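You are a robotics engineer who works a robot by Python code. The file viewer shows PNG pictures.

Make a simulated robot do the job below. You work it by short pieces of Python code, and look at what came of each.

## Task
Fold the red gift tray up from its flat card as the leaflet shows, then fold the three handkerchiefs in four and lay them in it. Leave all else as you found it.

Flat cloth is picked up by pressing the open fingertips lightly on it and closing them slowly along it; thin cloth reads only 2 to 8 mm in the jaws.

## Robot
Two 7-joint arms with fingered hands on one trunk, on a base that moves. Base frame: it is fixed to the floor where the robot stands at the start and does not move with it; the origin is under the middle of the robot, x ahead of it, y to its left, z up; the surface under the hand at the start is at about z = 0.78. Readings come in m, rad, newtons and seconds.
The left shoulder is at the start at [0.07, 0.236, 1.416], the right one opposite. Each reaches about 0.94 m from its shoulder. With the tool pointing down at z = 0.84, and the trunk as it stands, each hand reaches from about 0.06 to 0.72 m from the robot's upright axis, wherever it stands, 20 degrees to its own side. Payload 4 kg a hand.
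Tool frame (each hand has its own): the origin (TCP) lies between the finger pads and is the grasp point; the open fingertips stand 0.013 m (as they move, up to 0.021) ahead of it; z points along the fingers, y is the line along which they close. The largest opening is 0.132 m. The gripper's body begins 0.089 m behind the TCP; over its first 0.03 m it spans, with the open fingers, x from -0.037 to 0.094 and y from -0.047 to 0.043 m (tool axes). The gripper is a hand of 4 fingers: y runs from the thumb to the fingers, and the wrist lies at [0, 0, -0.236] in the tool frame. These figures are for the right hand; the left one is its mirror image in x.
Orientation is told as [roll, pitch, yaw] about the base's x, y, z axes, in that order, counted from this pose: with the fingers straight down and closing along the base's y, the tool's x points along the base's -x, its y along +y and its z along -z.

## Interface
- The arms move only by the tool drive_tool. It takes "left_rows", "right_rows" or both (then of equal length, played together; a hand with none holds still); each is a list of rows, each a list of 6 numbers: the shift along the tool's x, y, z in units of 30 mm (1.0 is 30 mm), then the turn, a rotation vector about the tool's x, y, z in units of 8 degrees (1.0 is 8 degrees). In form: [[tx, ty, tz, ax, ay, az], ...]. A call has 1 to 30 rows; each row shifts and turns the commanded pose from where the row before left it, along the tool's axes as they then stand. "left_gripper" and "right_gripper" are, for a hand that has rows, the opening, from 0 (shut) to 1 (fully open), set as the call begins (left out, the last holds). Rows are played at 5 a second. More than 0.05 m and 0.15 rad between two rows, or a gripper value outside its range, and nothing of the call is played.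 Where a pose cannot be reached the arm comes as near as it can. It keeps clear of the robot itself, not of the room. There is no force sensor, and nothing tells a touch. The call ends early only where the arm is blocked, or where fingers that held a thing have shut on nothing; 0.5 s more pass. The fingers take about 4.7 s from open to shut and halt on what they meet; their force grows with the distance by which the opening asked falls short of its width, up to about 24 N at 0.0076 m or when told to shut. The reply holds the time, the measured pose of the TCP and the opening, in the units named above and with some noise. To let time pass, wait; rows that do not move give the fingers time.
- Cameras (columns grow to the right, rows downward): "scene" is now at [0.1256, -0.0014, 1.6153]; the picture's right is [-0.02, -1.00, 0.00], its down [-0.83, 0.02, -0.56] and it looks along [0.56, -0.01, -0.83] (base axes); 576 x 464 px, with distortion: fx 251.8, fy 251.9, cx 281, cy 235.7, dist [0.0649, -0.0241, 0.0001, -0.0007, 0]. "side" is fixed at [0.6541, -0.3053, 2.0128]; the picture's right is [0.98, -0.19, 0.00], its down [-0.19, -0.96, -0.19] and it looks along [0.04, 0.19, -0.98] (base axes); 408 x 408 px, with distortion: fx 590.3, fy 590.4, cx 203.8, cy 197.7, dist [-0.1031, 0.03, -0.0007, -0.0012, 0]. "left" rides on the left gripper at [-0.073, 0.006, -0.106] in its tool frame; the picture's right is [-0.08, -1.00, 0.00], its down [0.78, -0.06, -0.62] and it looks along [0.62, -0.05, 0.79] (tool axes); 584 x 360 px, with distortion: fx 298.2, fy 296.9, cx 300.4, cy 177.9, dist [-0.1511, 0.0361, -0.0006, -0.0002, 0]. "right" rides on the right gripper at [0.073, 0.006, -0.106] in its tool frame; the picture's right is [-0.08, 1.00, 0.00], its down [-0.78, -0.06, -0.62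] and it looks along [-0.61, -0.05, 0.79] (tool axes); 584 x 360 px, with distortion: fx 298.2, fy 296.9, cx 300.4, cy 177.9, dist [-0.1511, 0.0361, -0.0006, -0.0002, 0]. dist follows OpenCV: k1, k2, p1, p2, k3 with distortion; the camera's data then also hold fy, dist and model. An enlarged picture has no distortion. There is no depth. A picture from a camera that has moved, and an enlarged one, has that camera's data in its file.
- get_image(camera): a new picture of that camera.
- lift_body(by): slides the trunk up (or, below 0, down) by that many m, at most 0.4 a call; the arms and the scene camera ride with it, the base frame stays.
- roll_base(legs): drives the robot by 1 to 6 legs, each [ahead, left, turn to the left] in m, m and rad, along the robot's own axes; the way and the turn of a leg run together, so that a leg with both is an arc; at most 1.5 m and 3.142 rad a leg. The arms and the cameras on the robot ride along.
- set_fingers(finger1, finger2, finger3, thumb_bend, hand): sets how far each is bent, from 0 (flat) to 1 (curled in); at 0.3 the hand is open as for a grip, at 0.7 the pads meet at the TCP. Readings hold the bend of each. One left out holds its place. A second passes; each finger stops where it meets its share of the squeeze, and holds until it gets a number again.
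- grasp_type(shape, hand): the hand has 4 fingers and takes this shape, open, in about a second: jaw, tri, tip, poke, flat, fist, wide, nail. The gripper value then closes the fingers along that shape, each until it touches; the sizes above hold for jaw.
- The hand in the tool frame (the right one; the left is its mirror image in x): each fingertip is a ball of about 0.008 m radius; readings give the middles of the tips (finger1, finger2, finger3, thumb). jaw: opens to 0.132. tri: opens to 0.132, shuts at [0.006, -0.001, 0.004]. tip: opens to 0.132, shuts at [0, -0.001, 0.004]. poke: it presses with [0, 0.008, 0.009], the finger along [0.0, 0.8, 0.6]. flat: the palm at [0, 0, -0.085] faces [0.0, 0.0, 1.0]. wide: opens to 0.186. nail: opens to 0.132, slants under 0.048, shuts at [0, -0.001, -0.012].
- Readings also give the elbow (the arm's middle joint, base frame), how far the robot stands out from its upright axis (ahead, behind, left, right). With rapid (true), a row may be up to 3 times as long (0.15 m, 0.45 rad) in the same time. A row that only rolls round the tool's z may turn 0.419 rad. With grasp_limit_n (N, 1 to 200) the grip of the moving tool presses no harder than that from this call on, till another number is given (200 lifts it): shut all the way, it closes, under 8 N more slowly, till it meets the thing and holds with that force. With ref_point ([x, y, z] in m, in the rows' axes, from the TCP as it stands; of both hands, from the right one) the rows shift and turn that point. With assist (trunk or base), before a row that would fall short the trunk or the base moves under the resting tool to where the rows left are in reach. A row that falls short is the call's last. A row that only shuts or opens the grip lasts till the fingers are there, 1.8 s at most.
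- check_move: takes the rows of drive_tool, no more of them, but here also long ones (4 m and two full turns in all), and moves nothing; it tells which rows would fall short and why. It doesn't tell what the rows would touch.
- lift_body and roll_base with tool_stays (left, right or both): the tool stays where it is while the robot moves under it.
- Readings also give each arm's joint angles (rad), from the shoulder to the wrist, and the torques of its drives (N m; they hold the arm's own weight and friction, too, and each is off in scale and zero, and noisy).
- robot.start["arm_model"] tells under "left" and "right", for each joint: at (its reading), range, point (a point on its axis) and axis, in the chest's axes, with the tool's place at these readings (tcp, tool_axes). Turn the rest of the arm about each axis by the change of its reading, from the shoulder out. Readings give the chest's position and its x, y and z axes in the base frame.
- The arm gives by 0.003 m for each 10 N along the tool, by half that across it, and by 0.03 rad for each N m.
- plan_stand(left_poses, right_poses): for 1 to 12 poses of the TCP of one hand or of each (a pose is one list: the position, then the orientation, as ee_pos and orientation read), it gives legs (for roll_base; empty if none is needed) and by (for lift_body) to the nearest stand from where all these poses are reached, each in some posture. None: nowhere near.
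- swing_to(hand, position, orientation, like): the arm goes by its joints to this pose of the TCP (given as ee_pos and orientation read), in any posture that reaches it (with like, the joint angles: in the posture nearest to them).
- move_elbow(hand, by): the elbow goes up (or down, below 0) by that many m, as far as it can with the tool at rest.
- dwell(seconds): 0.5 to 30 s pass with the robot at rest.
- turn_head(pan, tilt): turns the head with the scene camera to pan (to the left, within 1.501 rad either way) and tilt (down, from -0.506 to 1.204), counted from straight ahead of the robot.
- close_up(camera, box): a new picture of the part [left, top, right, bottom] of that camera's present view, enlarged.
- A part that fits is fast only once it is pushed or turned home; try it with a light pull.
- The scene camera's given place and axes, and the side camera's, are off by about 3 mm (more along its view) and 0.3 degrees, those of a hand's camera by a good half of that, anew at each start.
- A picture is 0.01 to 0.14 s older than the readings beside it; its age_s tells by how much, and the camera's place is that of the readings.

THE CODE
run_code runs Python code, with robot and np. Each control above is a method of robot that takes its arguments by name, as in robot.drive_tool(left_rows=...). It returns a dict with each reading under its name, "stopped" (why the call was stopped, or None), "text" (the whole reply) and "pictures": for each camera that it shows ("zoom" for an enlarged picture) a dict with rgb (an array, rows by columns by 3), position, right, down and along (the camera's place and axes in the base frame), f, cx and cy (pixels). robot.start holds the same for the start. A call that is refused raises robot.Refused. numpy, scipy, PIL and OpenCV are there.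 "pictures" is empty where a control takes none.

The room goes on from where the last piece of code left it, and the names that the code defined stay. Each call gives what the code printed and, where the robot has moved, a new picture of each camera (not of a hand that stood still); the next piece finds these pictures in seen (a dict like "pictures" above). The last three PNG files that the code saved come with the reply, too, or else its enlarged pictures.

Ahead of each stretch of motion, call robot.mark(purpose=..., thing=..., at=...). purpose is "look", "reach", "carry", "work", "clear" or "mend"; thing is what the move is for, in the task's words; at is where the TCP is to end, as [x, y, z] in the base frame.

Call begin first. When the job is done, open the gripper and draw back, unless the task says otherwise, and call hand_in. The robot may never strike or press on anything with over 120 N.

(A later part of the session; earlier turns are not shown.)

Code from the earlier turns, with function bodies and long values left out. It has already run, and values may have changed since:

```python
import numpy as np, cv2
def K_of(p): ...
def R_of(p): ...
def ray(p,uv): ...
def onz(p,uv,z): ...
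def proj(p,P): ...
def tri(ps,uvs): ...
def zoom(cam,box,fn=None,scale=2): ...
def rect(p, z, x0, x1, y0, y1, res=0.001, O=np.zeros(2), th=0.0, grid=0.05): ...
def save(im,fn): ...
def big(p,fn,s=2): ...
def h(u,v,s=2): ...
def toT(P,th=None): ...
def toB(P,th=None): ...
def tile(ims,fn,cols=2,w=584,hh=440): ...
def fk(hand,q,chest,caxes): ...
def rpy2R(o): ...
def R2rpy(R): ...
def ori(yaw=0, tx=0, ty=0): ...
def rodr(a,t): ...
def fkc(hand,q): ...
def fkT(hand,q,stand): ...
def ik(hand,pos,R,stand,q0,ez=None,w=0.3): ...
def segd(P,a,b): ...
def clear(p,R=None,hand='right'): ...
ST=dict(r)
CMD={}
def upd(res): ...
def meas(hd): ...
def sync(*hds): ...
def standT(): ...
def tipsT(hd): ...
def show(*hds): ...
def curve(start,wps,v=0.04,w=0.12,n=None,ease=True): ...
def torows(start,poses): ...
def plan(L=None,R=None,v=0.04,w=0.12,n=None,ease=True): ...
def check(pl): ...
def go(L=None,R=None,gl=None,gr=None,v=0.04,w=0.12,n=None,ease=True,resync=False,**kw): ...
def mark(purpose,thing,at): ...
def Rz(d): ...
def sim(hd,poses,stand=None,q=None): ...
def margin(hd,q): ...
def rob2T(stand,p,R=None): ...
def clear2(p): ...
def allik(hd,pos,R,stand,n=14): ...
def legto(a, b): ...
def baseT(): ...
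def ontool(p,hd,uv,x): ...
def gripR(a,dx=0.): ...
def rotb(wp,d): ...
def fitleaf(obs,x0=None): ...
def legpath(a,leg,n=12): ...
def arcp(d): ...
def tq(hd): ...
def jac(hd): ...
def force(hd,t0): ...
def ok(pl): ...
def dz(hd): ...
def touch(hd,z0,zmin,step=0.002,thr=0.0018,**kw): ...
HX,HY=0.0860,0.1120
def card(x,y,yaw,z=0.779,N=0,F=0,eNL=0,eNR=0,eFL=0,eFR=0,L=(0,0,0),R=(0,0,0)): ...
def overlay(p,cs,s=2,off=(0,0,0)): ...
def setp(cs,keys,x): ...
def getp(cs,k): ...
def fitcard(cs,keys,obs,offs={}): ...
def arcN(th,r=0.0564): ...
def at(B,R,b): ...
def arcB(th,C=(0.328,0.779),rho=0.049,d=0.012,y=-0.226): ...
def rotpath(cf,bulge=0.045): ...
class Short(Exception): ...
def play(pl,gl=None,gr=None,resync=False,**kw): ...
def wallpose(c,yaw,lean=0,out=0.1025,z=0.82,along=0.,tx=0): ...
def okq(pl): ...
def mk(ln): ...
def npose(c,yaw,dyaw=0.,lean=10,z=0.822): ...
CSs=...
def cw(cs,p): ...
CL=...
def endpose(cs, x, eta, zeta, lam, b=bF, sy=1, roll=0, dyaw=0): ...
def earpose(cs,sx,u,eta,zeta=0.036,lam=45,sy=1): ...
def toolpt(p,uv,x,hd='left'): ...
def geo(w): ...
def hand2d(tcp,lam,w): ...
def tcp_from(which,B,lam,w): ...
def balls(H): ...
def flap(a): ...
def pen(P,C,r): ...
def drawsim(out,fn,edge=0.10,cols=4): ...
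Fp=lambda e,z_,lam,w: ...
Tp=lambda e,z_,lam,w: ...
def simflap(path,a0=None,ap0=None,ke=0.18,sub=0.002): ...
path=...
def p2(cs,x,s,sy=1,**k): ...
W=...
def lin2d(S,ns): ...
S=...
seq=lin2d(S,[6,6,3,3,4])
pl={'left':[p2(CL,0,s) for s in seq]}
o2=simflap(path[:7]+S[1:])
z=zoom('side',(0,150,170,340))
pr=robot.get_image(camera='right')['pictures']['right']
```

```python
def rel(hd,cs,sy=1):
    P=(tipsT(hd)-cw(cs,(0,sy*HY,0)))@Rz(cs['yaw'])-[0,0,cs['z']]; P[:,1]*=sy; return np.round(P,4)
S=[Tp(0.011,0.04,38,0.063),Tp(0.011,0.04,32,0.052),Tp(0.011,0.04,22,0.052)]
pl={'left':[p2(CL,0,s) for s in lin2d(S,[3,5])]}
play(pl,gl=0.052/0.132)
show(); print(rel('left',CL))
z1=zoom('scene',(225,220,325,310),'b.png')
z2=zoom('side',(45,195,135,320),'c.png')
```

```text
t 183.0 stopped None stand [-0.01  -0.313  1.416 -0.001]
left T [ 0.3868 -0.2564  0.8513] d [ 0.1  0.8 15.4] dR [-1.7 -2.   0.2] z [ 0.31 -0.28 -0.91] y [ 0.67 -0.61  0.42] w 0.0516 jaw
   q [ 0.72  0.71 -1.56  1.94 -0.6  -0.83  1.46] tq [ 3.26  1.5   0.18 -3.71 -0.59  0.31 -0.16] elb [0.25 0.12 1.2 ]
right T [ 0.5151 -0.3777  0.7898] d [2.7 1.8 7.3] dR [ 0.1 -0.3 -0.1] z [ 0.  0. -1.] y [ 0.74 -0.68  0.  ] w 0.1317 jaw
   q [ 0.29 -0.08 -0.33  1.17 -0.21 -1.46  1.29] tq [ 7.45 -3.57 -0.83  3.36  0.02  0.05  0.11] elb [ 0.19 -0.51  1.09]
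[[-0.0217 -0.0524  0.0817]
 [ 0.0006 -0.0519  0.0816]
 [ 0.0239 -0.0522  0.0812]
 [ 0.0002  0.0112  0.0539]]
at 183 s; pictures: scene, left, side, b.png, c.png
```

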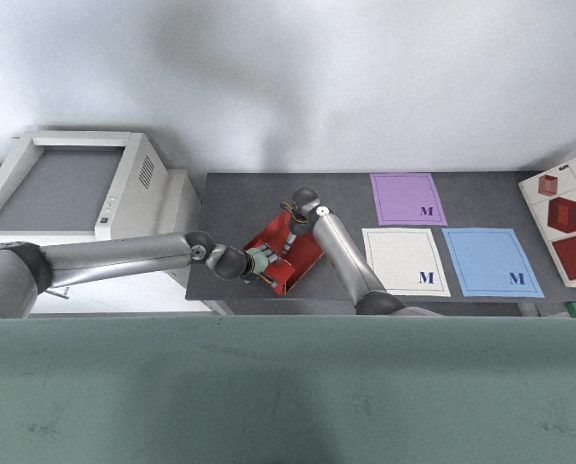

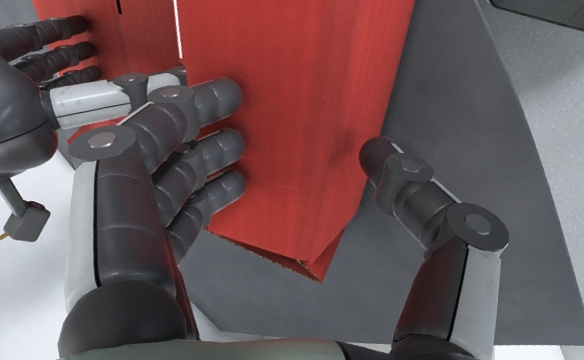

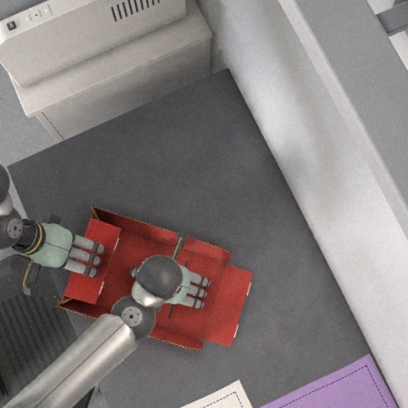

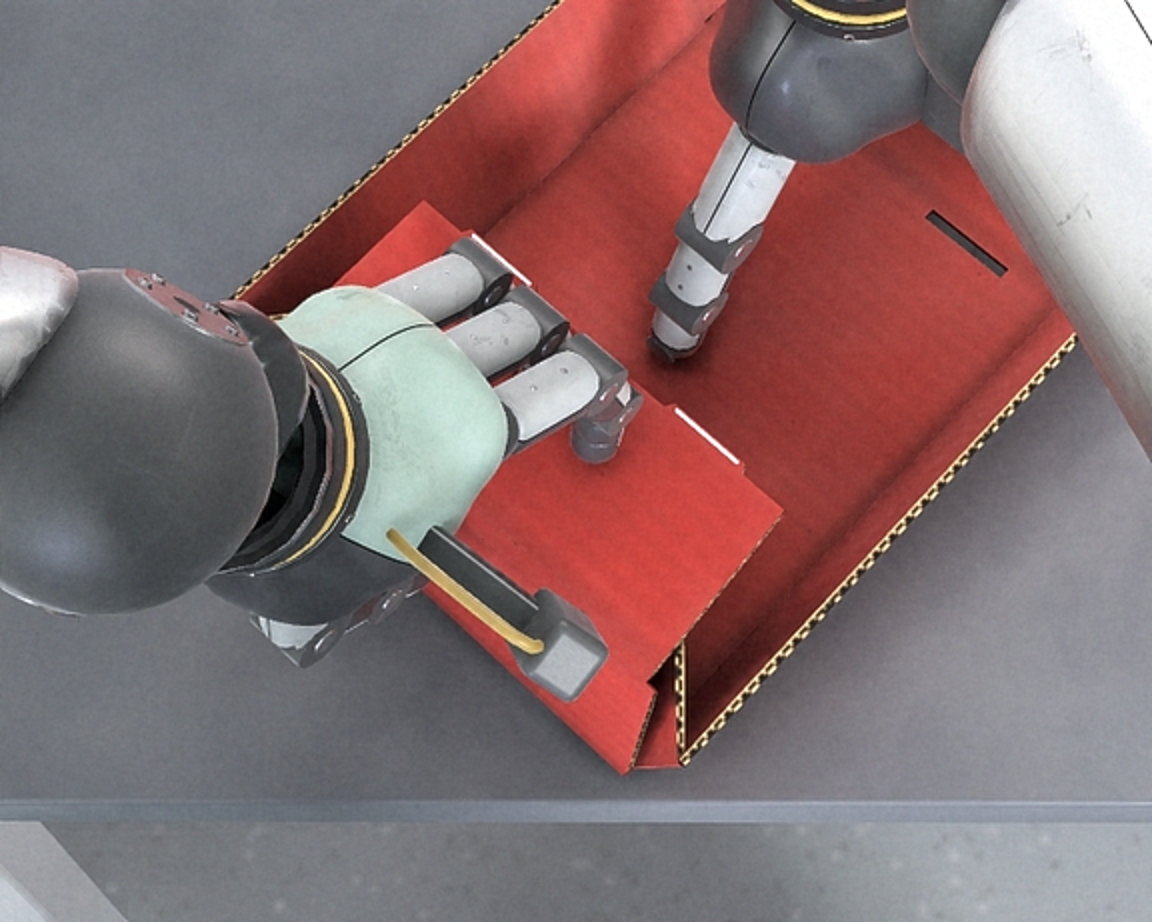

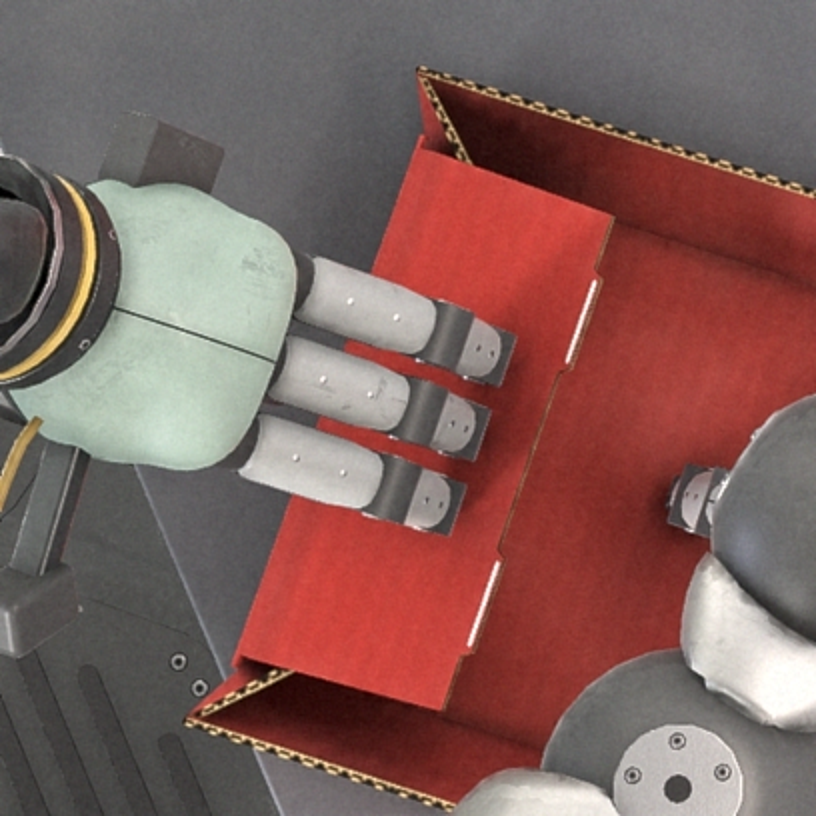

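```python
# slot polygon order: (0.0272,0.1052),(0.062,0.1052),(0.062,0.1094),(0.0272,0.1094)
obs=[(pr,'slotFR',1,h(673,39)),(pr,'slotFR',2,h(697,39)),(pr,'slotFR',3,h(696,211)),(pr,'slotFR',0,h(674,211)),
     (pr,'slotNR',0,h(673,401)),(pr,'slotNR',3,h(689,401)),(pr,'slotNR',2,h(686,485)),(pr,'slotNR',1,h(672,485))]
CR=fitcard(dict(CL),['x','y','z','yaw'],obs)
print(Rz(-CL['yaw'])@np.array([CR['x']-CL['x'],CR['y']-CL['y'],CR['z']-CL['z']]))
pR=cw(CR,(0,-0.075,0)); yR=CR['yaw']-90
p0,R0_=CMD['right']
WR=[(p0+[0.002,0,0.06],R0_),(np.r_[pR[:2],0.875],ori(-115)),(np.r_[pR[:2],0.882],ori(yR))]
pl=plan(R=WR,v=0.03,w=0.14)
n=len(pl['right']); pL,RL=CMD['left']
pl['left']=[(pL+[0,0,0.0115*min(1,(i+1)/2)],RL) for i in range(n)]
print(n,okq(pl))
```

```text
{'x': np.float64(0.4448), 'y': np.float64(-0.3244), 'yaw': np.float64(46.9235), 'z': np.float64(0.7778), 'N': np.int64(77), 'F': np.float64(69.3938)} res mm [ 0.2  0.  -0.  -0.2 -0.3  0.   0.1  0.2  0.1  0.1  0.  -0.1 -0.1 -0.1  0.   0.1]
[-0.0105  0.0036 -0.0012]
15 (True, '')
at 183 s; pictures: scene, side
```

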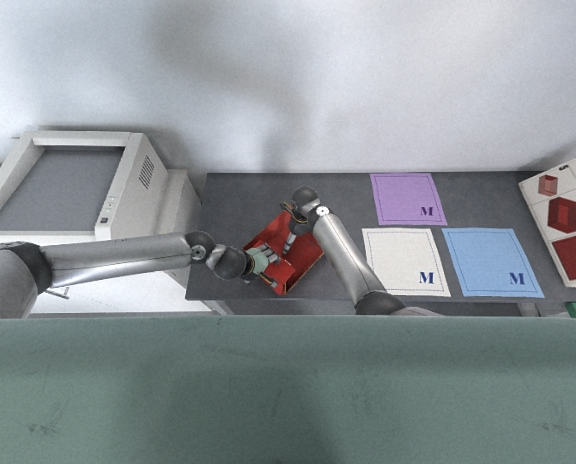

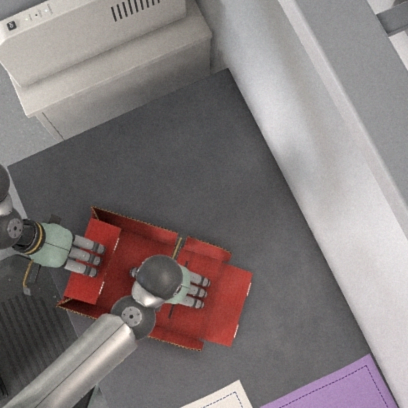

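```python
mark('mend','red gift tray long walls',WR[-1][0])
play(pl)
upd(robot.set_fingers(finger1=0,finger2=0,finger3=0,thumb_bend=0,hand='right'))
show(); print(rel('left',CL)); print(ST['right_fingertips'],ST['right_bend'])
```

```text
t 188.3 stopped None stand [-0.005 -0.314  1.417 -0.001]
left T [ 0.3888 -0.2567  0.8514] d [2.2 0.4 4. ] dR [-0.4 -0.6 -0. ] z [ 0.29 -0.26 -0.92] y [ 0.68 -0.62  0.39] w 0.0522 jaw
   q [ 0.74  0.69 -1.56  1.93 -0.68 -0.83  1.52] tq [ 6.78  2.21  6.38  5.16  0.25  0.2  -0.01] elb [0.26 0.12 1.2 ]
right T [ 0.5002 -0.3753  0.8821] d [0.7 0.4 0.1] dR [ 0.1 -0.1 -0. ] z [ 0.  0. -1.] y [0.68 0.73 0.  ] w 0.1841 fingers
   q [ 0.22 -0.14 -0.21  1.49 -0.5  -1.76 -0.08] tq [12.78 -5.86 -1.03  7.72  0.05  0.02 -0.01] elb [ 0.17 -0.49  1.09]
[[-0.0209 -0.0544  0.0812]
 [ 0.002  -0.0548  0.0809]
 [ 0.0252 -0.0545  0.0807]
 [ 0.0015  0.01    0.055 ]]
[[0.023, 0.1032, -0.0135], [0.0001, 0.1039, -0.0128], [-0.0239, 0.1036, -0.0138], [0.0004, -0.0933, -0.0078]] [0.0, 0.0, 0.0, 0.01]
at 188 s; pictures: scene, right, side
```

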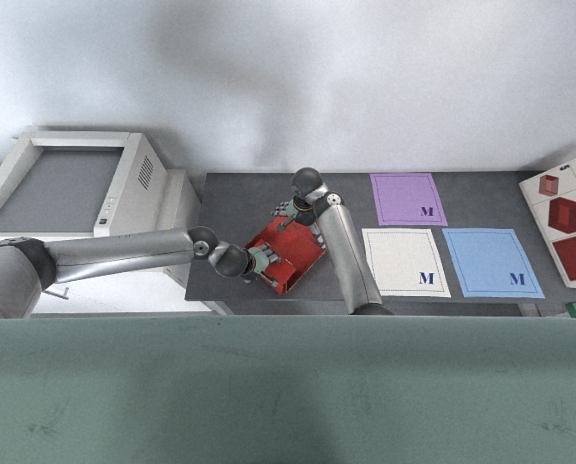

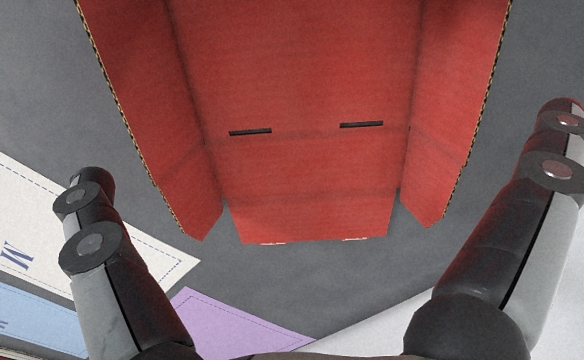

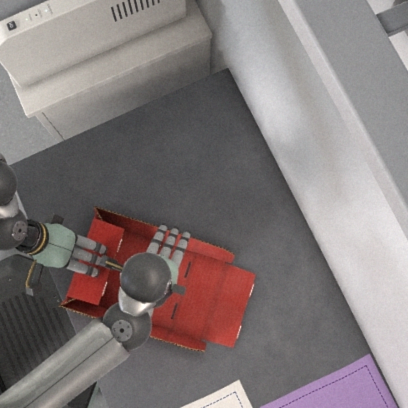

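```python
pr=robot.get_image(camera='right')['pictures']['right']
zr=zoom('right',(140,90,470,260),'a.png')
print(zr['rgb'].shape)
```

```text
(359, 584, 3)
at 188 s; pictures: a.png
```

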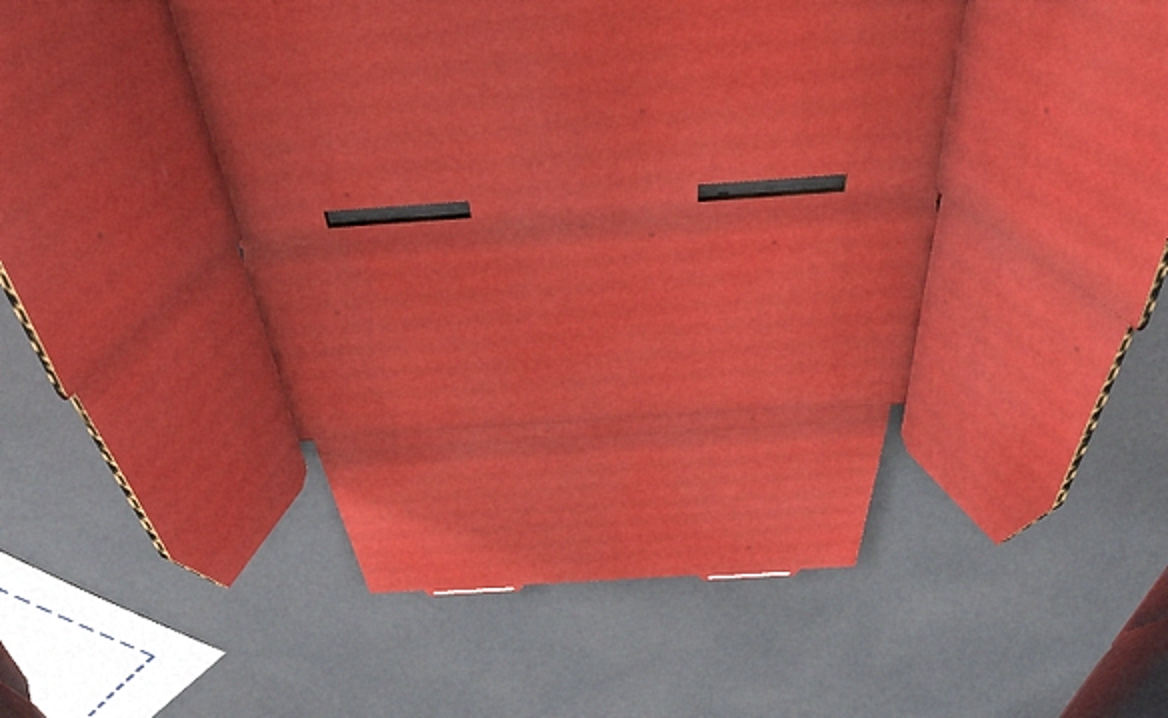

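```python
obs=[(zr,'slotNR',1,h(324,211)),(zr,'slotNR',2,h(329,227)),(zr,'slotNR',3,h(471,217)),(zr,'slotNR',0,h(469,201)),
     (zr,'slotFR',0,h(698,185)),(zr,'slotFR',3,h(698,202)),(zr,'slotFR',2,h(845,190)),(zr,'slotFR',1,h(847,174)),
     (zr,'N',3,h(64,398)),(zr,'F',3,h(1141,329)),(zr,'Ri',3,h(369,591)),(zr,'Ri',2,h(857,565))]
CR=fitcard(dict(CR),['x','y','z','yaw','N','F'],obs)
save(overlay(zr,CR),'a.png')
print(Rz(-CL['yaw'])@np.array([CR['x']-CL['x'],CR['y']-CL['y'],CR['z']-CL['z']]))
```

```text
{'x': np.float64(0.4516), 'y': np.float64(-0.3303), 'yaw': np.float64(46.8799), 'z': np.float64(0.7764), 'N': np.float64(72.7905), 'F': np.float64(72.4954)} res mm [ 0.2 -0.1 -0.1 -0.3 -0.  -0.2 -0.1 -0.1 -0.2 -0.1 -0.2 -0.3 -0.1  0.1 -0.2  0.1  0.1 -0.4  0.   0.1  0.8  0.4 -0.2  0.8]
[-0.0102 -0.0054 -0.0026]
at 188 s; pictures: a.png
```

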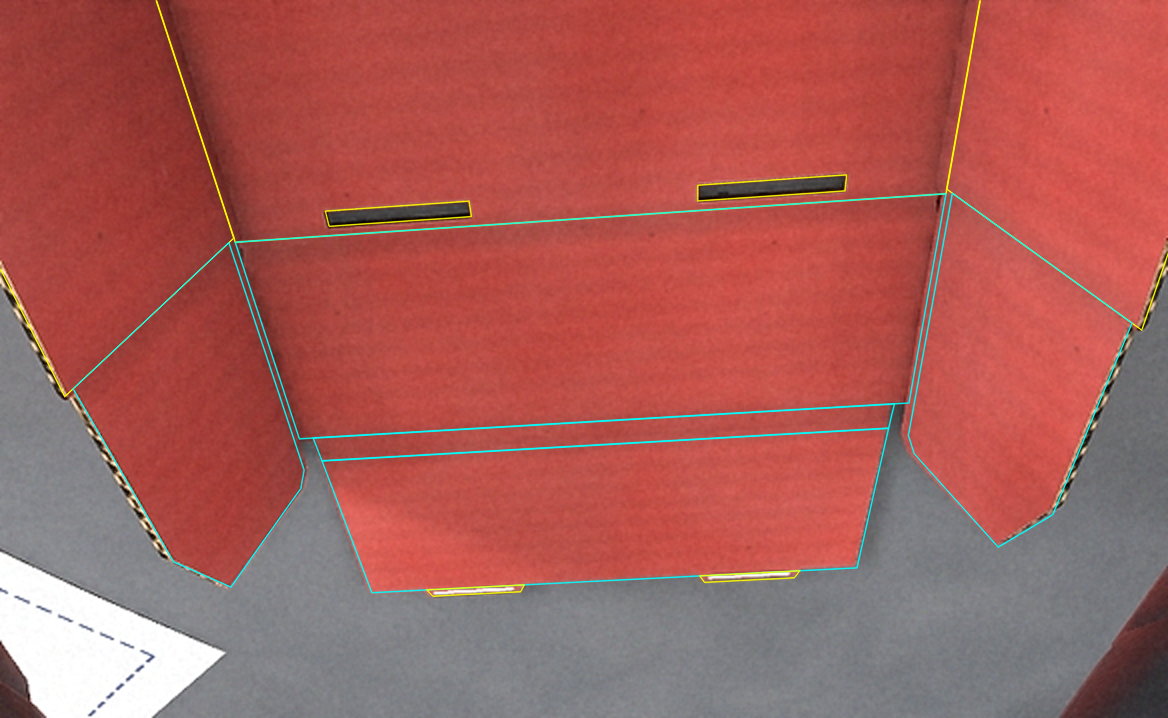

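```python
def crossR(cs,al,yc=-0.072): return Rz(cs['yaw'])@ori(-90,-al,0)
Rf=crossR(CR,11)
bT=np.array([0,-0.076,0.004])
def cz(cs,x,y,z): return cw(cs,(x,y,0))+[0,0,cs['z']+z]
A1=at(cz(CR,-0.055,-0.072,0.05),Rf,bT); A2=at(cz(CR,-0.055,-0.072,0.008-0.007),Rf,bT)
for A in (A1,A2): print((A[0]+Rf@np.array([0,0.1035,-0.0135])-cz(CR,0,0,0))@Rz(CR['yaw']))
mark('mend','red gift tray long wall',A2[0])
upd(robot.set_fingers(thumb_bend=0.3,hand='right'))
pl=plan(R=[A1,A2],v=0.018)
play(pl)
CL2=dict(CL); d=Rz(CL['yaw'])@np.array([0,-0.007,0]); CL2['x']+=d[0]; CL2['y']+=d[1]
pL,RL=CMD['left']
go(L=[(pL+d+[0,0,0.005],RL)],n=3)
show(); print(rel('left',CL2)); print(np.round((tipsT('right')-cz(CR,0,0,0))@Rz(CR['yaw']),4))
z2=zoom('side',(45,195,205,345),'c.png')
```

```text
[ 0.1179 -0.072   0.1014]
[ 0.1179 -0.072   0.0524]
t 192.5 stopped None stand [-0.005 -0.314  1.417 -0.001]
left T [ 0.393  -0.2609  0.8533] d [1.2 1.  0.9] dR [-0.2 -0.1 -0.1] z [ 0.28 -0.26 -0.93] y [ 0.68 -0.63  0.38] w 0.0522 jaw
   q [ 0.75  0.66 -1.54  1.91 -0.73 -0.83  1.55] tq [8.88 1.59 8.75 6.68 0.59 0.14 0.01] elb [0.26 0.11 1.2 ]
right T [ 0.5206 -0.3644  0.8014] d [3.6 1.3 5.5] dR [-0.9  0.7 -0.2] z [ 0.12  0.12 -0.99] y [0.68 0.72 0.17] w 0.172 fingers
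   q [ 0.21 -0.05 -0.28  1.3  -0.45 -1.35 -0.08] tq [ 6.34 -0.59  0.15  3.58  0.08 -0.39 -0.03] elb [ 0.17 -0.53  1.08]
[[-0.0212 -0.0533  0.0829]
 [ 0.0019 -0.0525  0.0822]
 [ 0.0249 -0.0535  0.0822]
 [ 0.0012  0.0112  0.0572]]
[[ 0.1222 -0.0513  0.0559]
 [ 0.1223 -0.074   0.0563]
 [ 0.1225 -0.0972  0.0551]
 [-0.0577 -0.0736  0.0104]]
at 193 s; pictures: scene, right, left, side, c.png
```

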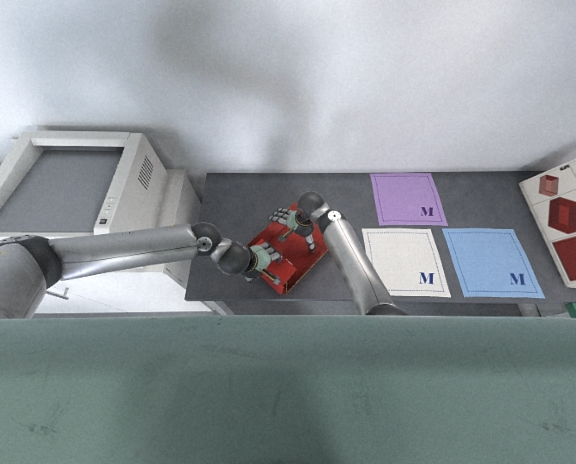

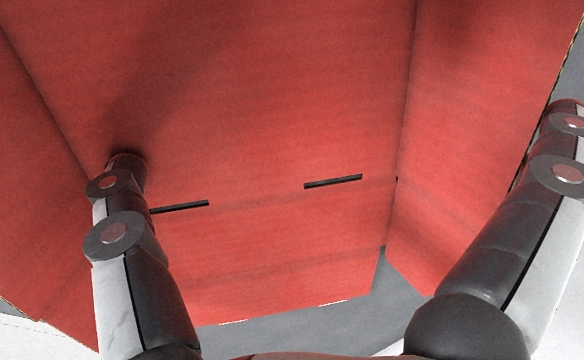

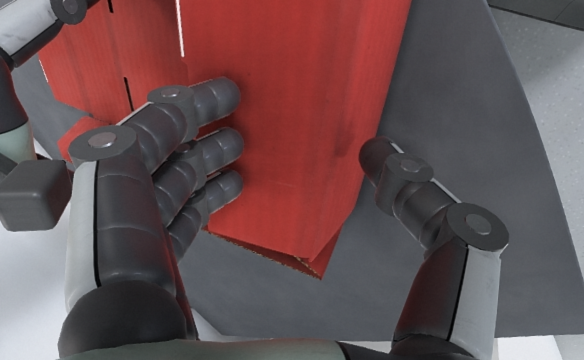

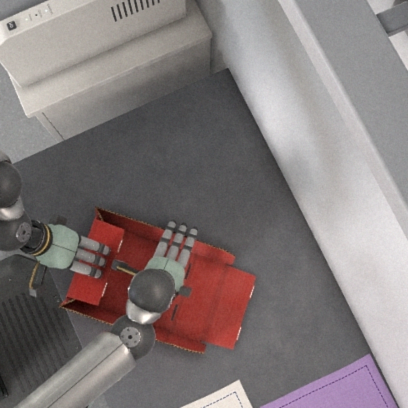

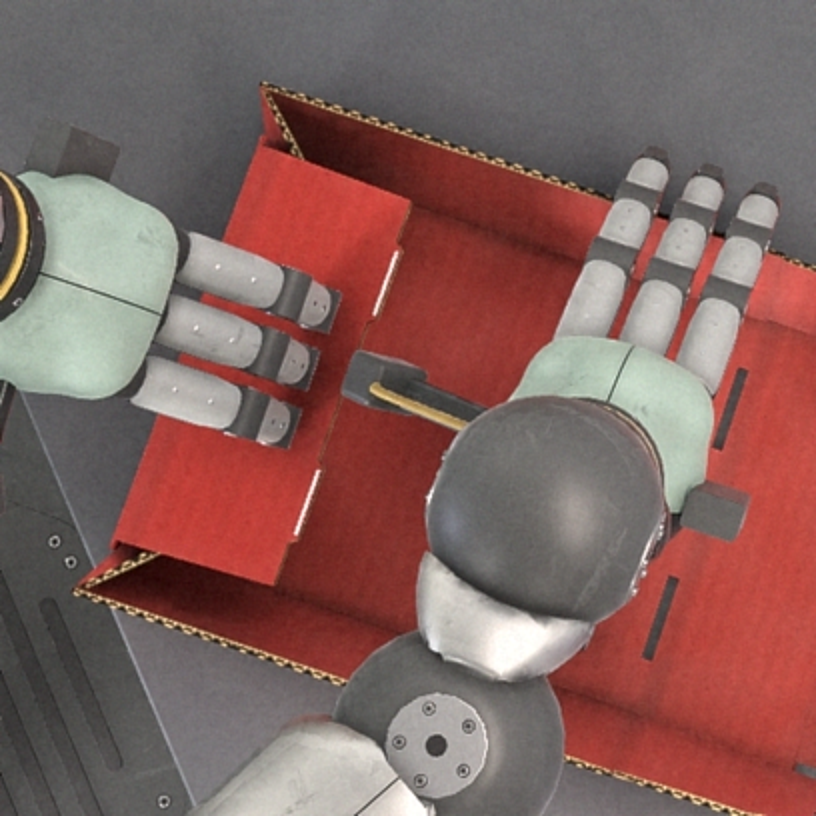

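```python
upd(robot.set_fingers(finger1=0.27,finger2=0.27,finger3=0.27,hand='right'))
show(); print(rel('left',CL2)); print(np.round((tipsT('right')-cz(CR,0,0,0))@Rz(CR['yaw']),4),ST['right_bend'])
z2=zoom('side',(45,195,205,345),'c.png')
z1=zoom('scene',(225,200,335,310),'b.png')
```

```text
t 193.5 stopped None stand [-0.005 -0.314  1.417 -0.001]
left T [ 0.393  -0.2612  0.8531] d [1.2 0.7 0.7] dR [-0.3  0.  -0.1] z [ 0.28 -0.26 -0.93] y [ 0.68 -0.62  0.38] w 0.0528 jaw
   q [ 0.75  0.66 -1.54  1.91 -0.72 -0.83  1.55] tq [ 8.69  2.28  8.42  5.96  0.56  0.05 -0.11] elb [0.26 0.11 1.2 ]
right T [ 0.5238 -0.3622  0.8037] d [6.7 3.5 7.8] dR [ 1.  -1.1 -0.3] z [ 0.15  0.16 -0.98] y [0.67 0.71 0.22] w 0.1636 fingers
   q [ 0.19 -0.05 -0.26  1.33 -0.46 -1.31 -0.09] tq [ 2.42  2.3   0.73  0.84 -0.1  -2.35 -0.12] elb [ 0.16 -0.53  1.08]
[[-0.0214 -0.0534  0.0828]
 [ 0.0005 -0.0549  0.0811]
 [ 0.0247 -0.0537  0.082 ]
 [ 0.0009  0.0111  0.057 ]]
[[ 0.1147 -0.0521  0.0509]
 [ 0.1137 -0.0753  0.0516]
 [ 0.1129 -0.0972  0.0506]
 [-0.0569 -0.0739  0.0103]] [0.13, 0.13, 0.13, 0.18]
at 194 s; pictures: scene, right, side, c.png, b.png
```

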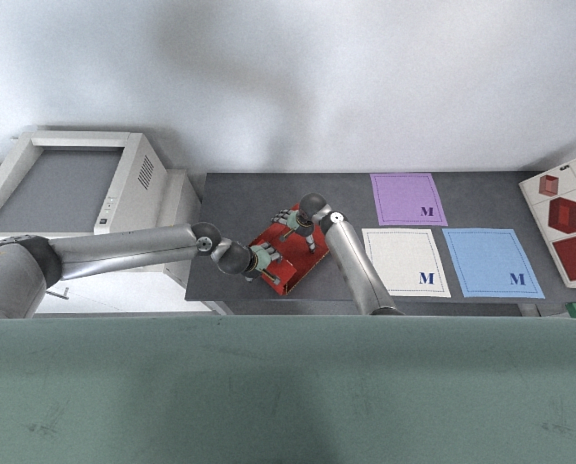

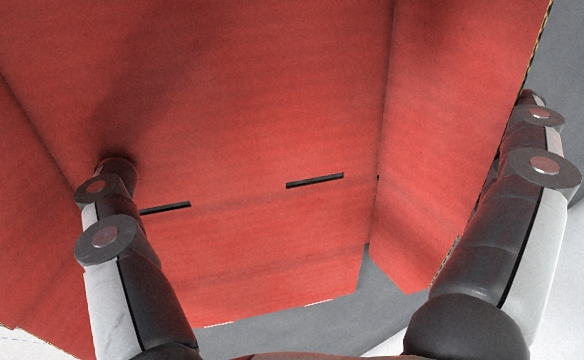

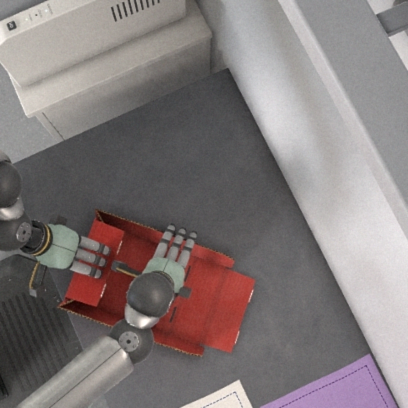

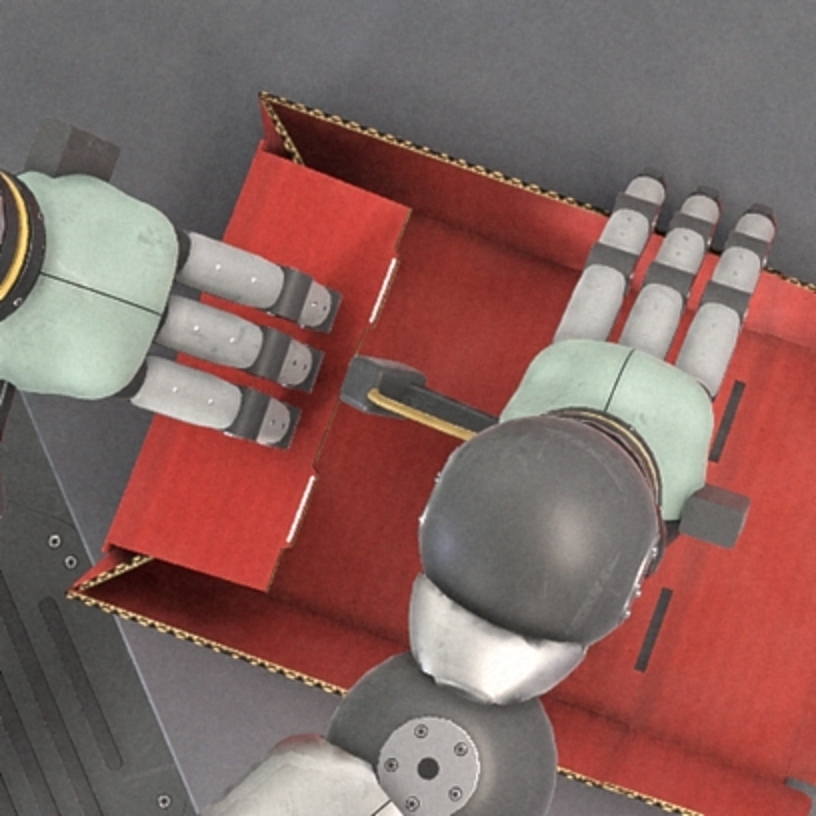

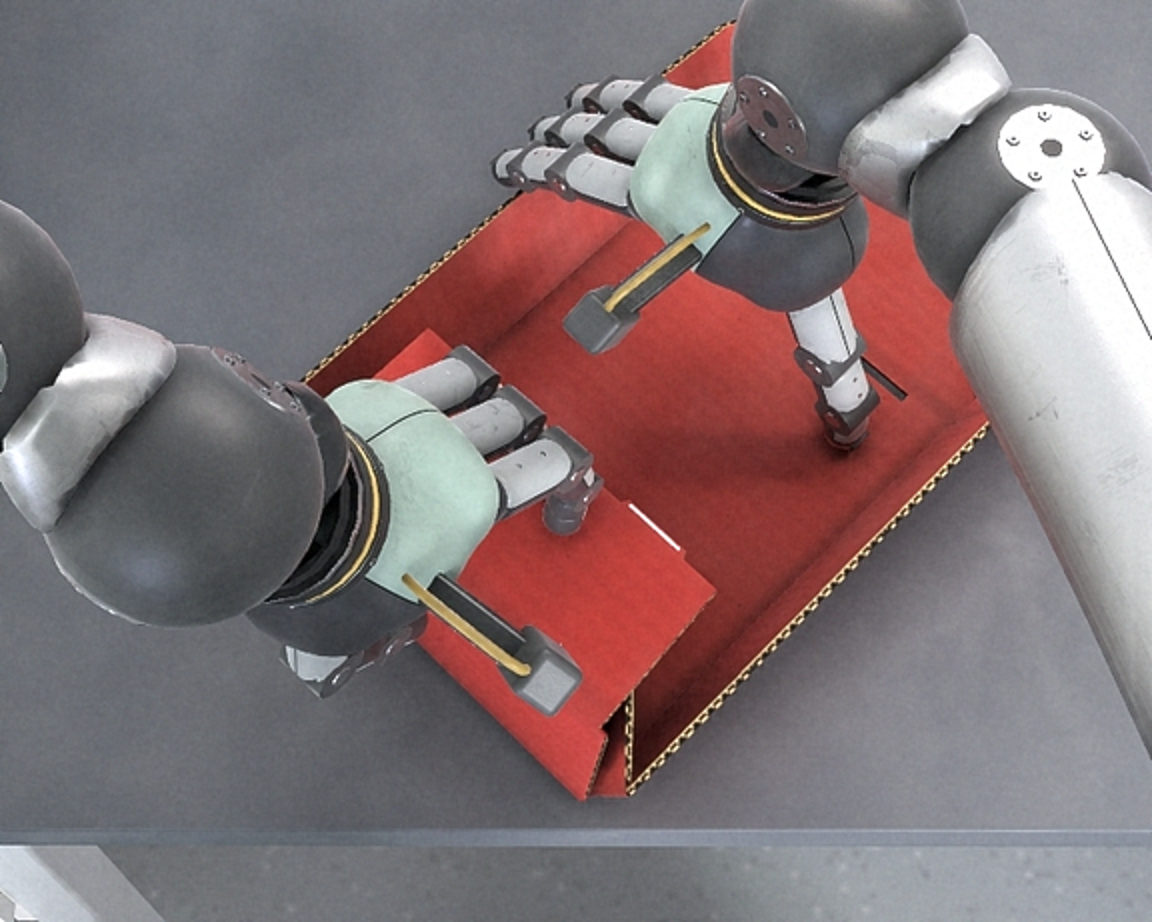

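```python
bT2=np.array(ST['right_fingertips'][3]); pc,Rc=CMD['right']; Tb=pc+Rc@bT2
print(bT2,(Tb-cz(CR,0,0,0))@Rz(CR['yaw']))
Tb2=Tb+[0,0,-0.002]
pl=plan(R=[at(Tb2,crossR(CR,17),bT2)],n=6)
play(pl,grasp_limit_n=9)
upd(robot.dwell(seconds=0.5))
show(); print(rel('left',CL2)); print(np.round((tipsT('right')-cz(CR,0,0,0))@Rz(CR['yaw']),4),ST['right_bend'])
z2=zoom('side',(45,195,205,345),'c.png')
```

```text
[ 0.0002 -0.0846 -0.0014] [-0.0645 -0.0718  0.0047]
t 195.7 stopped None stand [-0.005 -0.314  1.417 -0.001]
left T [ 0.3931 -0.2613  0.8533] d [1.3 0.6 0.9] dR [-0.2 -0.1 -0.1] z [ 0.28 -0.26 -0.93] y [ 0.68 -0.63  0.38] w 0.0528 jaw
   q [ 0.75  0.66 -1.54  1.91 -0.72 -0.83  1.55] tq [ 8.26  2.27  7.83  6.36  0.48  0.09 -0.1 ] elb [0.26 0.11 1.2 ]
right T [ 0.5198 -0.3655  0.8075] d [4.2 1.7 5. ] dR [-0.6  0.7 -0.4] z [ 0.19  0.2  -0.96] y [0.66 0.7  0.28] w 0.1618 fingers
   q [ 0.14 -0.04 -0.22  1.39 -0.5  -1.27 -0.1 ] tq [ 4.49 -0.2   0.15  3.4  -0.17 -0.69 -0.17] elb [ 0.14 -0.53  1.08]
[[-0.0214 -0.0537  0.0829]
 [ 0.0015 -0.0545  0.0829]
 [ 0.0247 -0.0539  0.0822]
 [ 0.0009  0.0109  0.0572]]
[[ 0.1034 -0.0514  0.0558]
 [ 0.1038 -0.0745  0.0551]
 [ 0.1041 -0.0974  0.0554]
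 [-0.0657 -0.0737  0.01  ]] [0.18, 0.19, 0.17, 0.11]
at 196 s; pictures: scene, right, side, c.png
```

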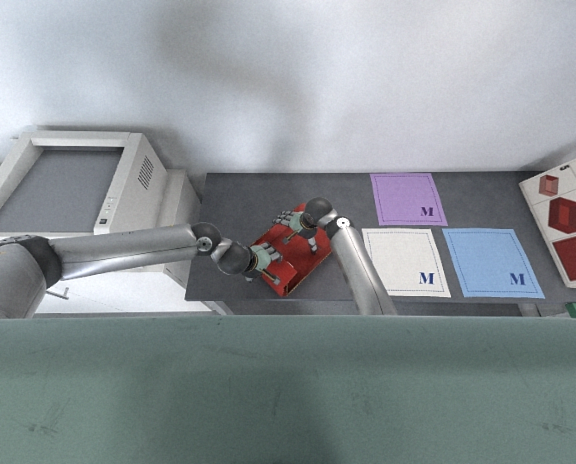

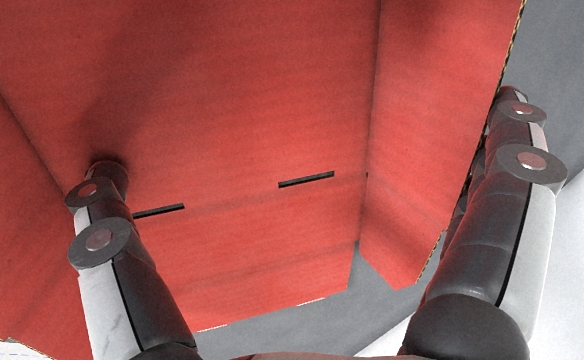

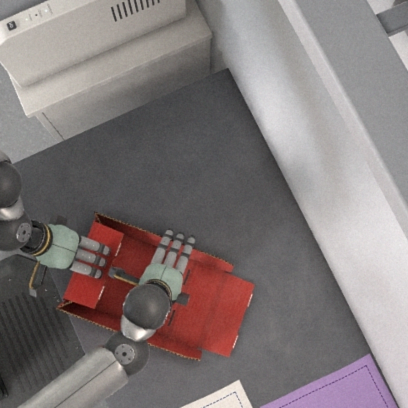

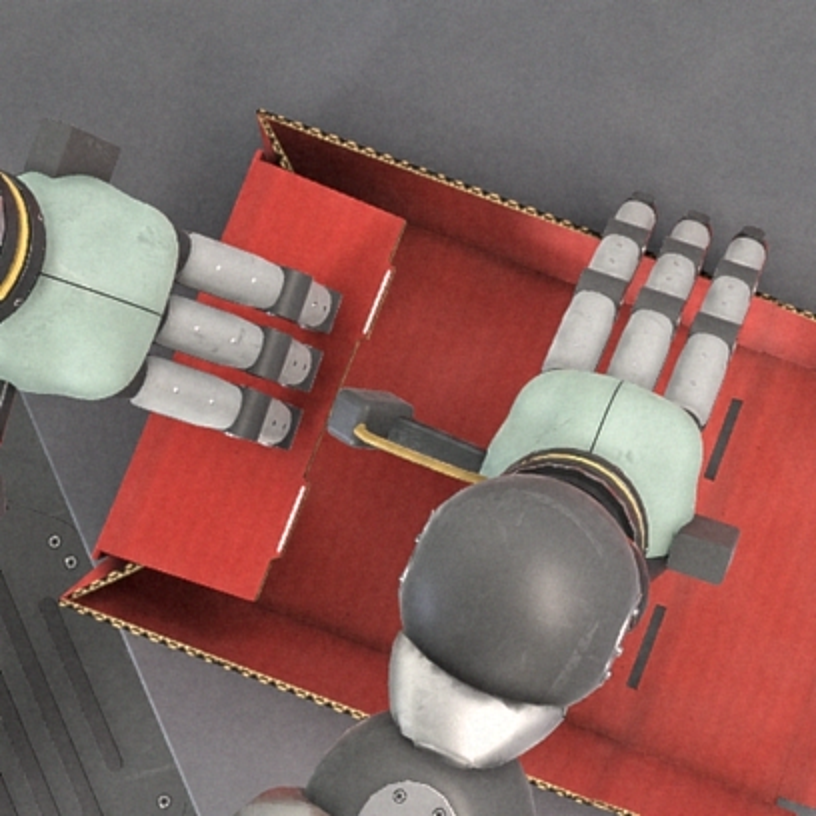

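```python
bT0=np.array([0,-0.0933,-0.0078])
upd(robot.set_fingers(finger1=0.39,finger2=0.39,finger3=0.39,hand='right'))
pl=plan(R=[at(cz(CR,-0.069,-0.073,0.003),crossR(CR,22.5),bT0)],n=8)
play(pl)
show('right'); print(np.round((tipsT('right')-cz(CR,0,0,0))@Rz(CR['yaw']),4),ST['right_bend'])
z2=zoom('side',(45,195,205,345),'c.png')
```

```text
t 198.7 stopped None stand [-0.006 -0.314  1.416 -0.001]
right T [ 0.5206 -0.3645  0.8137] d [1.9 0.9 5.8] dR [-1.4  1.2 -0.5] z [ 0.25  0.25 -0.94] y [0.65 0.68 0.35] w 0.1583 fingers
   q [ 0.1  -0.04 -0.18  1.44 -0.52 -1.2  -0.11] tq [ 5.79 -0.7   0.72  3.33  0.13  0.   -0.15] elb [ 0.13 -0.53  1.08]
[[ 0.0983 -0.0511  0.0641]
 [ 0.0992 -0.0739  0.0635]
 [ 0.1014 -0.0979  0.0671]
 [-0.0664 -0.0735  0.0108]] [0.25, 0.24, 0.19, 0.04]
at 199 s; pictures: scene, right, side, c.png
```

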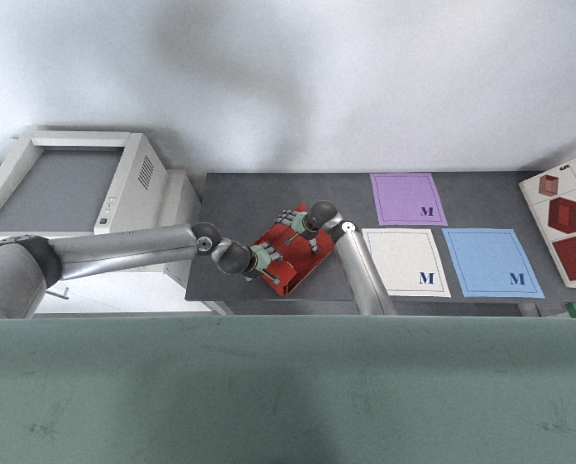

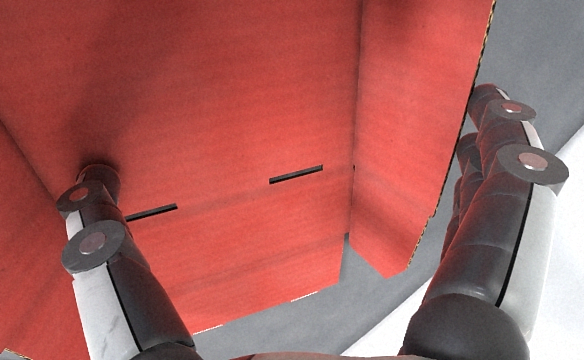

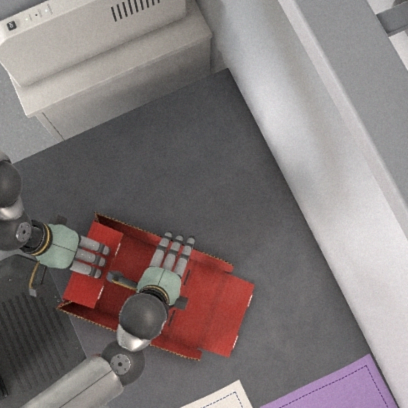

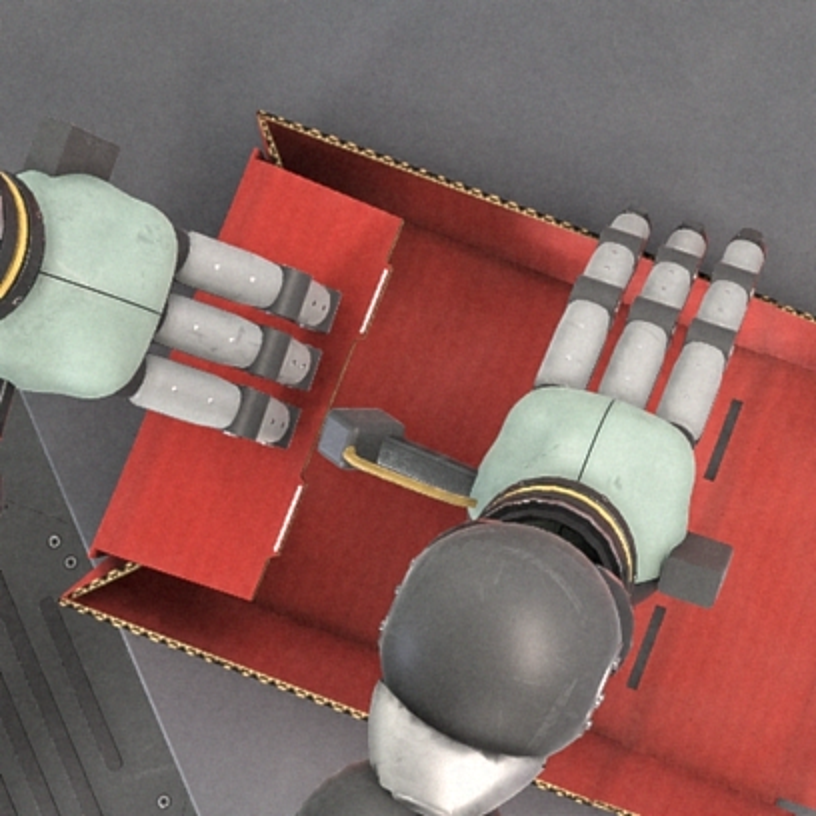

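```python
pl=plan(R=[at(cz(CR,-0.069,-0.073,0.000),crossR(CR,22.5),bT0)],n=1)
play(pl,grasp_limit_n=200)
upd(robot.set_fingers(finger1=0.39,finger2=0.39,finger3=0.39,hand='right'))
show('right'); print(np.round((tipsT('right')-cz(CR,0,0,0))@Rz(CR['yaw']),4),ST['right_bend'])
z2=zoom('side',(45,195,205,345),'c.png')
```

```text
t 200.2 stopped None stand [-0.006 -0.314  1.416 -0.001]
right T [ 0.5218 -0.3631  0.8132] d [3.1 2.3 8.3] dR [-1.4  1.  -0.5] z [ 0.25  0.25 -0.93] y [0.64 0.68 0.36] w 0.1575 fingers
   q [ 0.1  -0.04 -0.18  1.44 -0.52 -1.2  -0.11] tq [ 3.12  0.91  1.06  1.59  0.1  -0.69 -0.2 ] elb [ 0.13 -0.53  1.08]
[[ 0.0972 -0.0513  0.0617]
 [ 0.0969 -0.0735  0.0614]
 [ 0.0979 -0.0977  0.0612]
 [-0.0658 -0.0728  0.0112]] [0.27, 0.28, 0.26, 0.01]
at 200 s; pictures: scene, side, c.png
```

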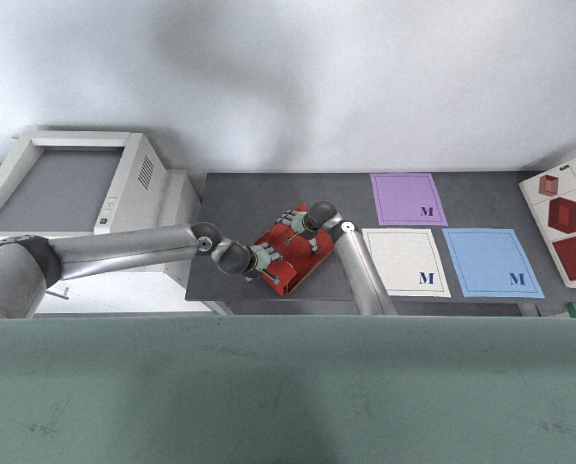

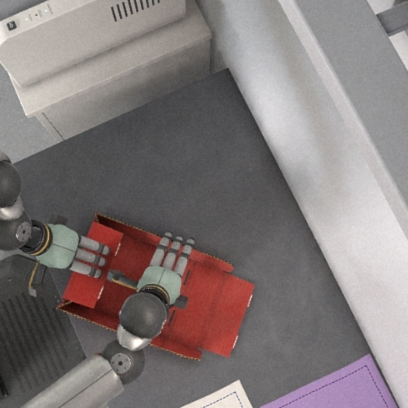

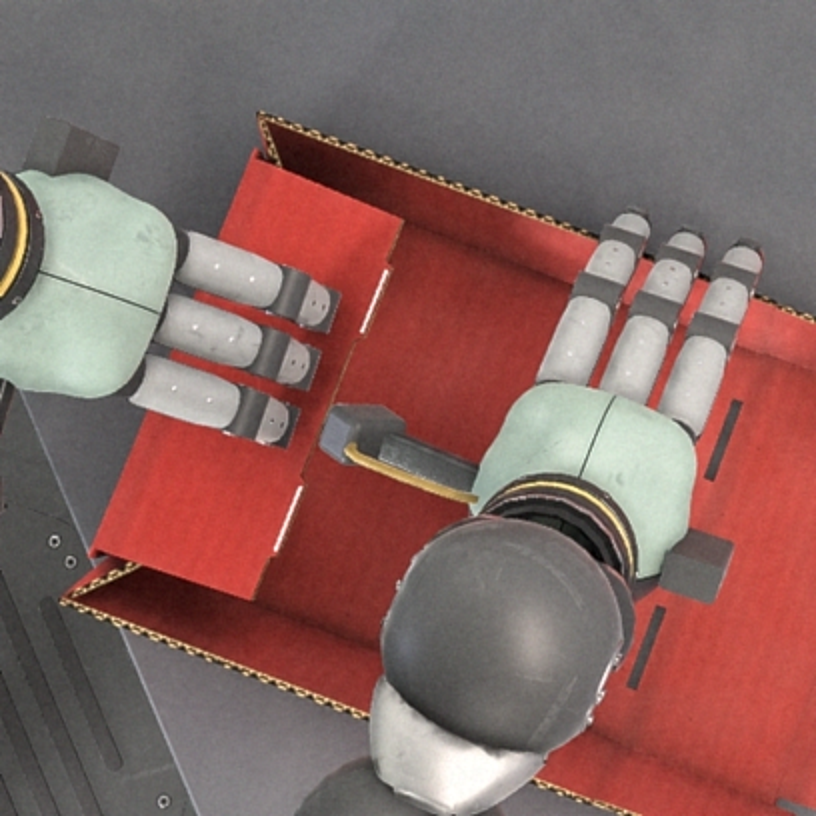

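```python
z1=zoom('scene',(235,205,340,305),'b.png')
z2=zoom('side',(50,195,160,335),'c.png')
pl_=robot.get_image(camera='left')['pictures']['left']; big(pl_,'a.png')
print(z1['rgb'].shape,z2['rgb'].shape)
```

```text
(461, 576, 3) (408, 408, 3)
at 200 s; pictures: b.png, c.png, a.png
```

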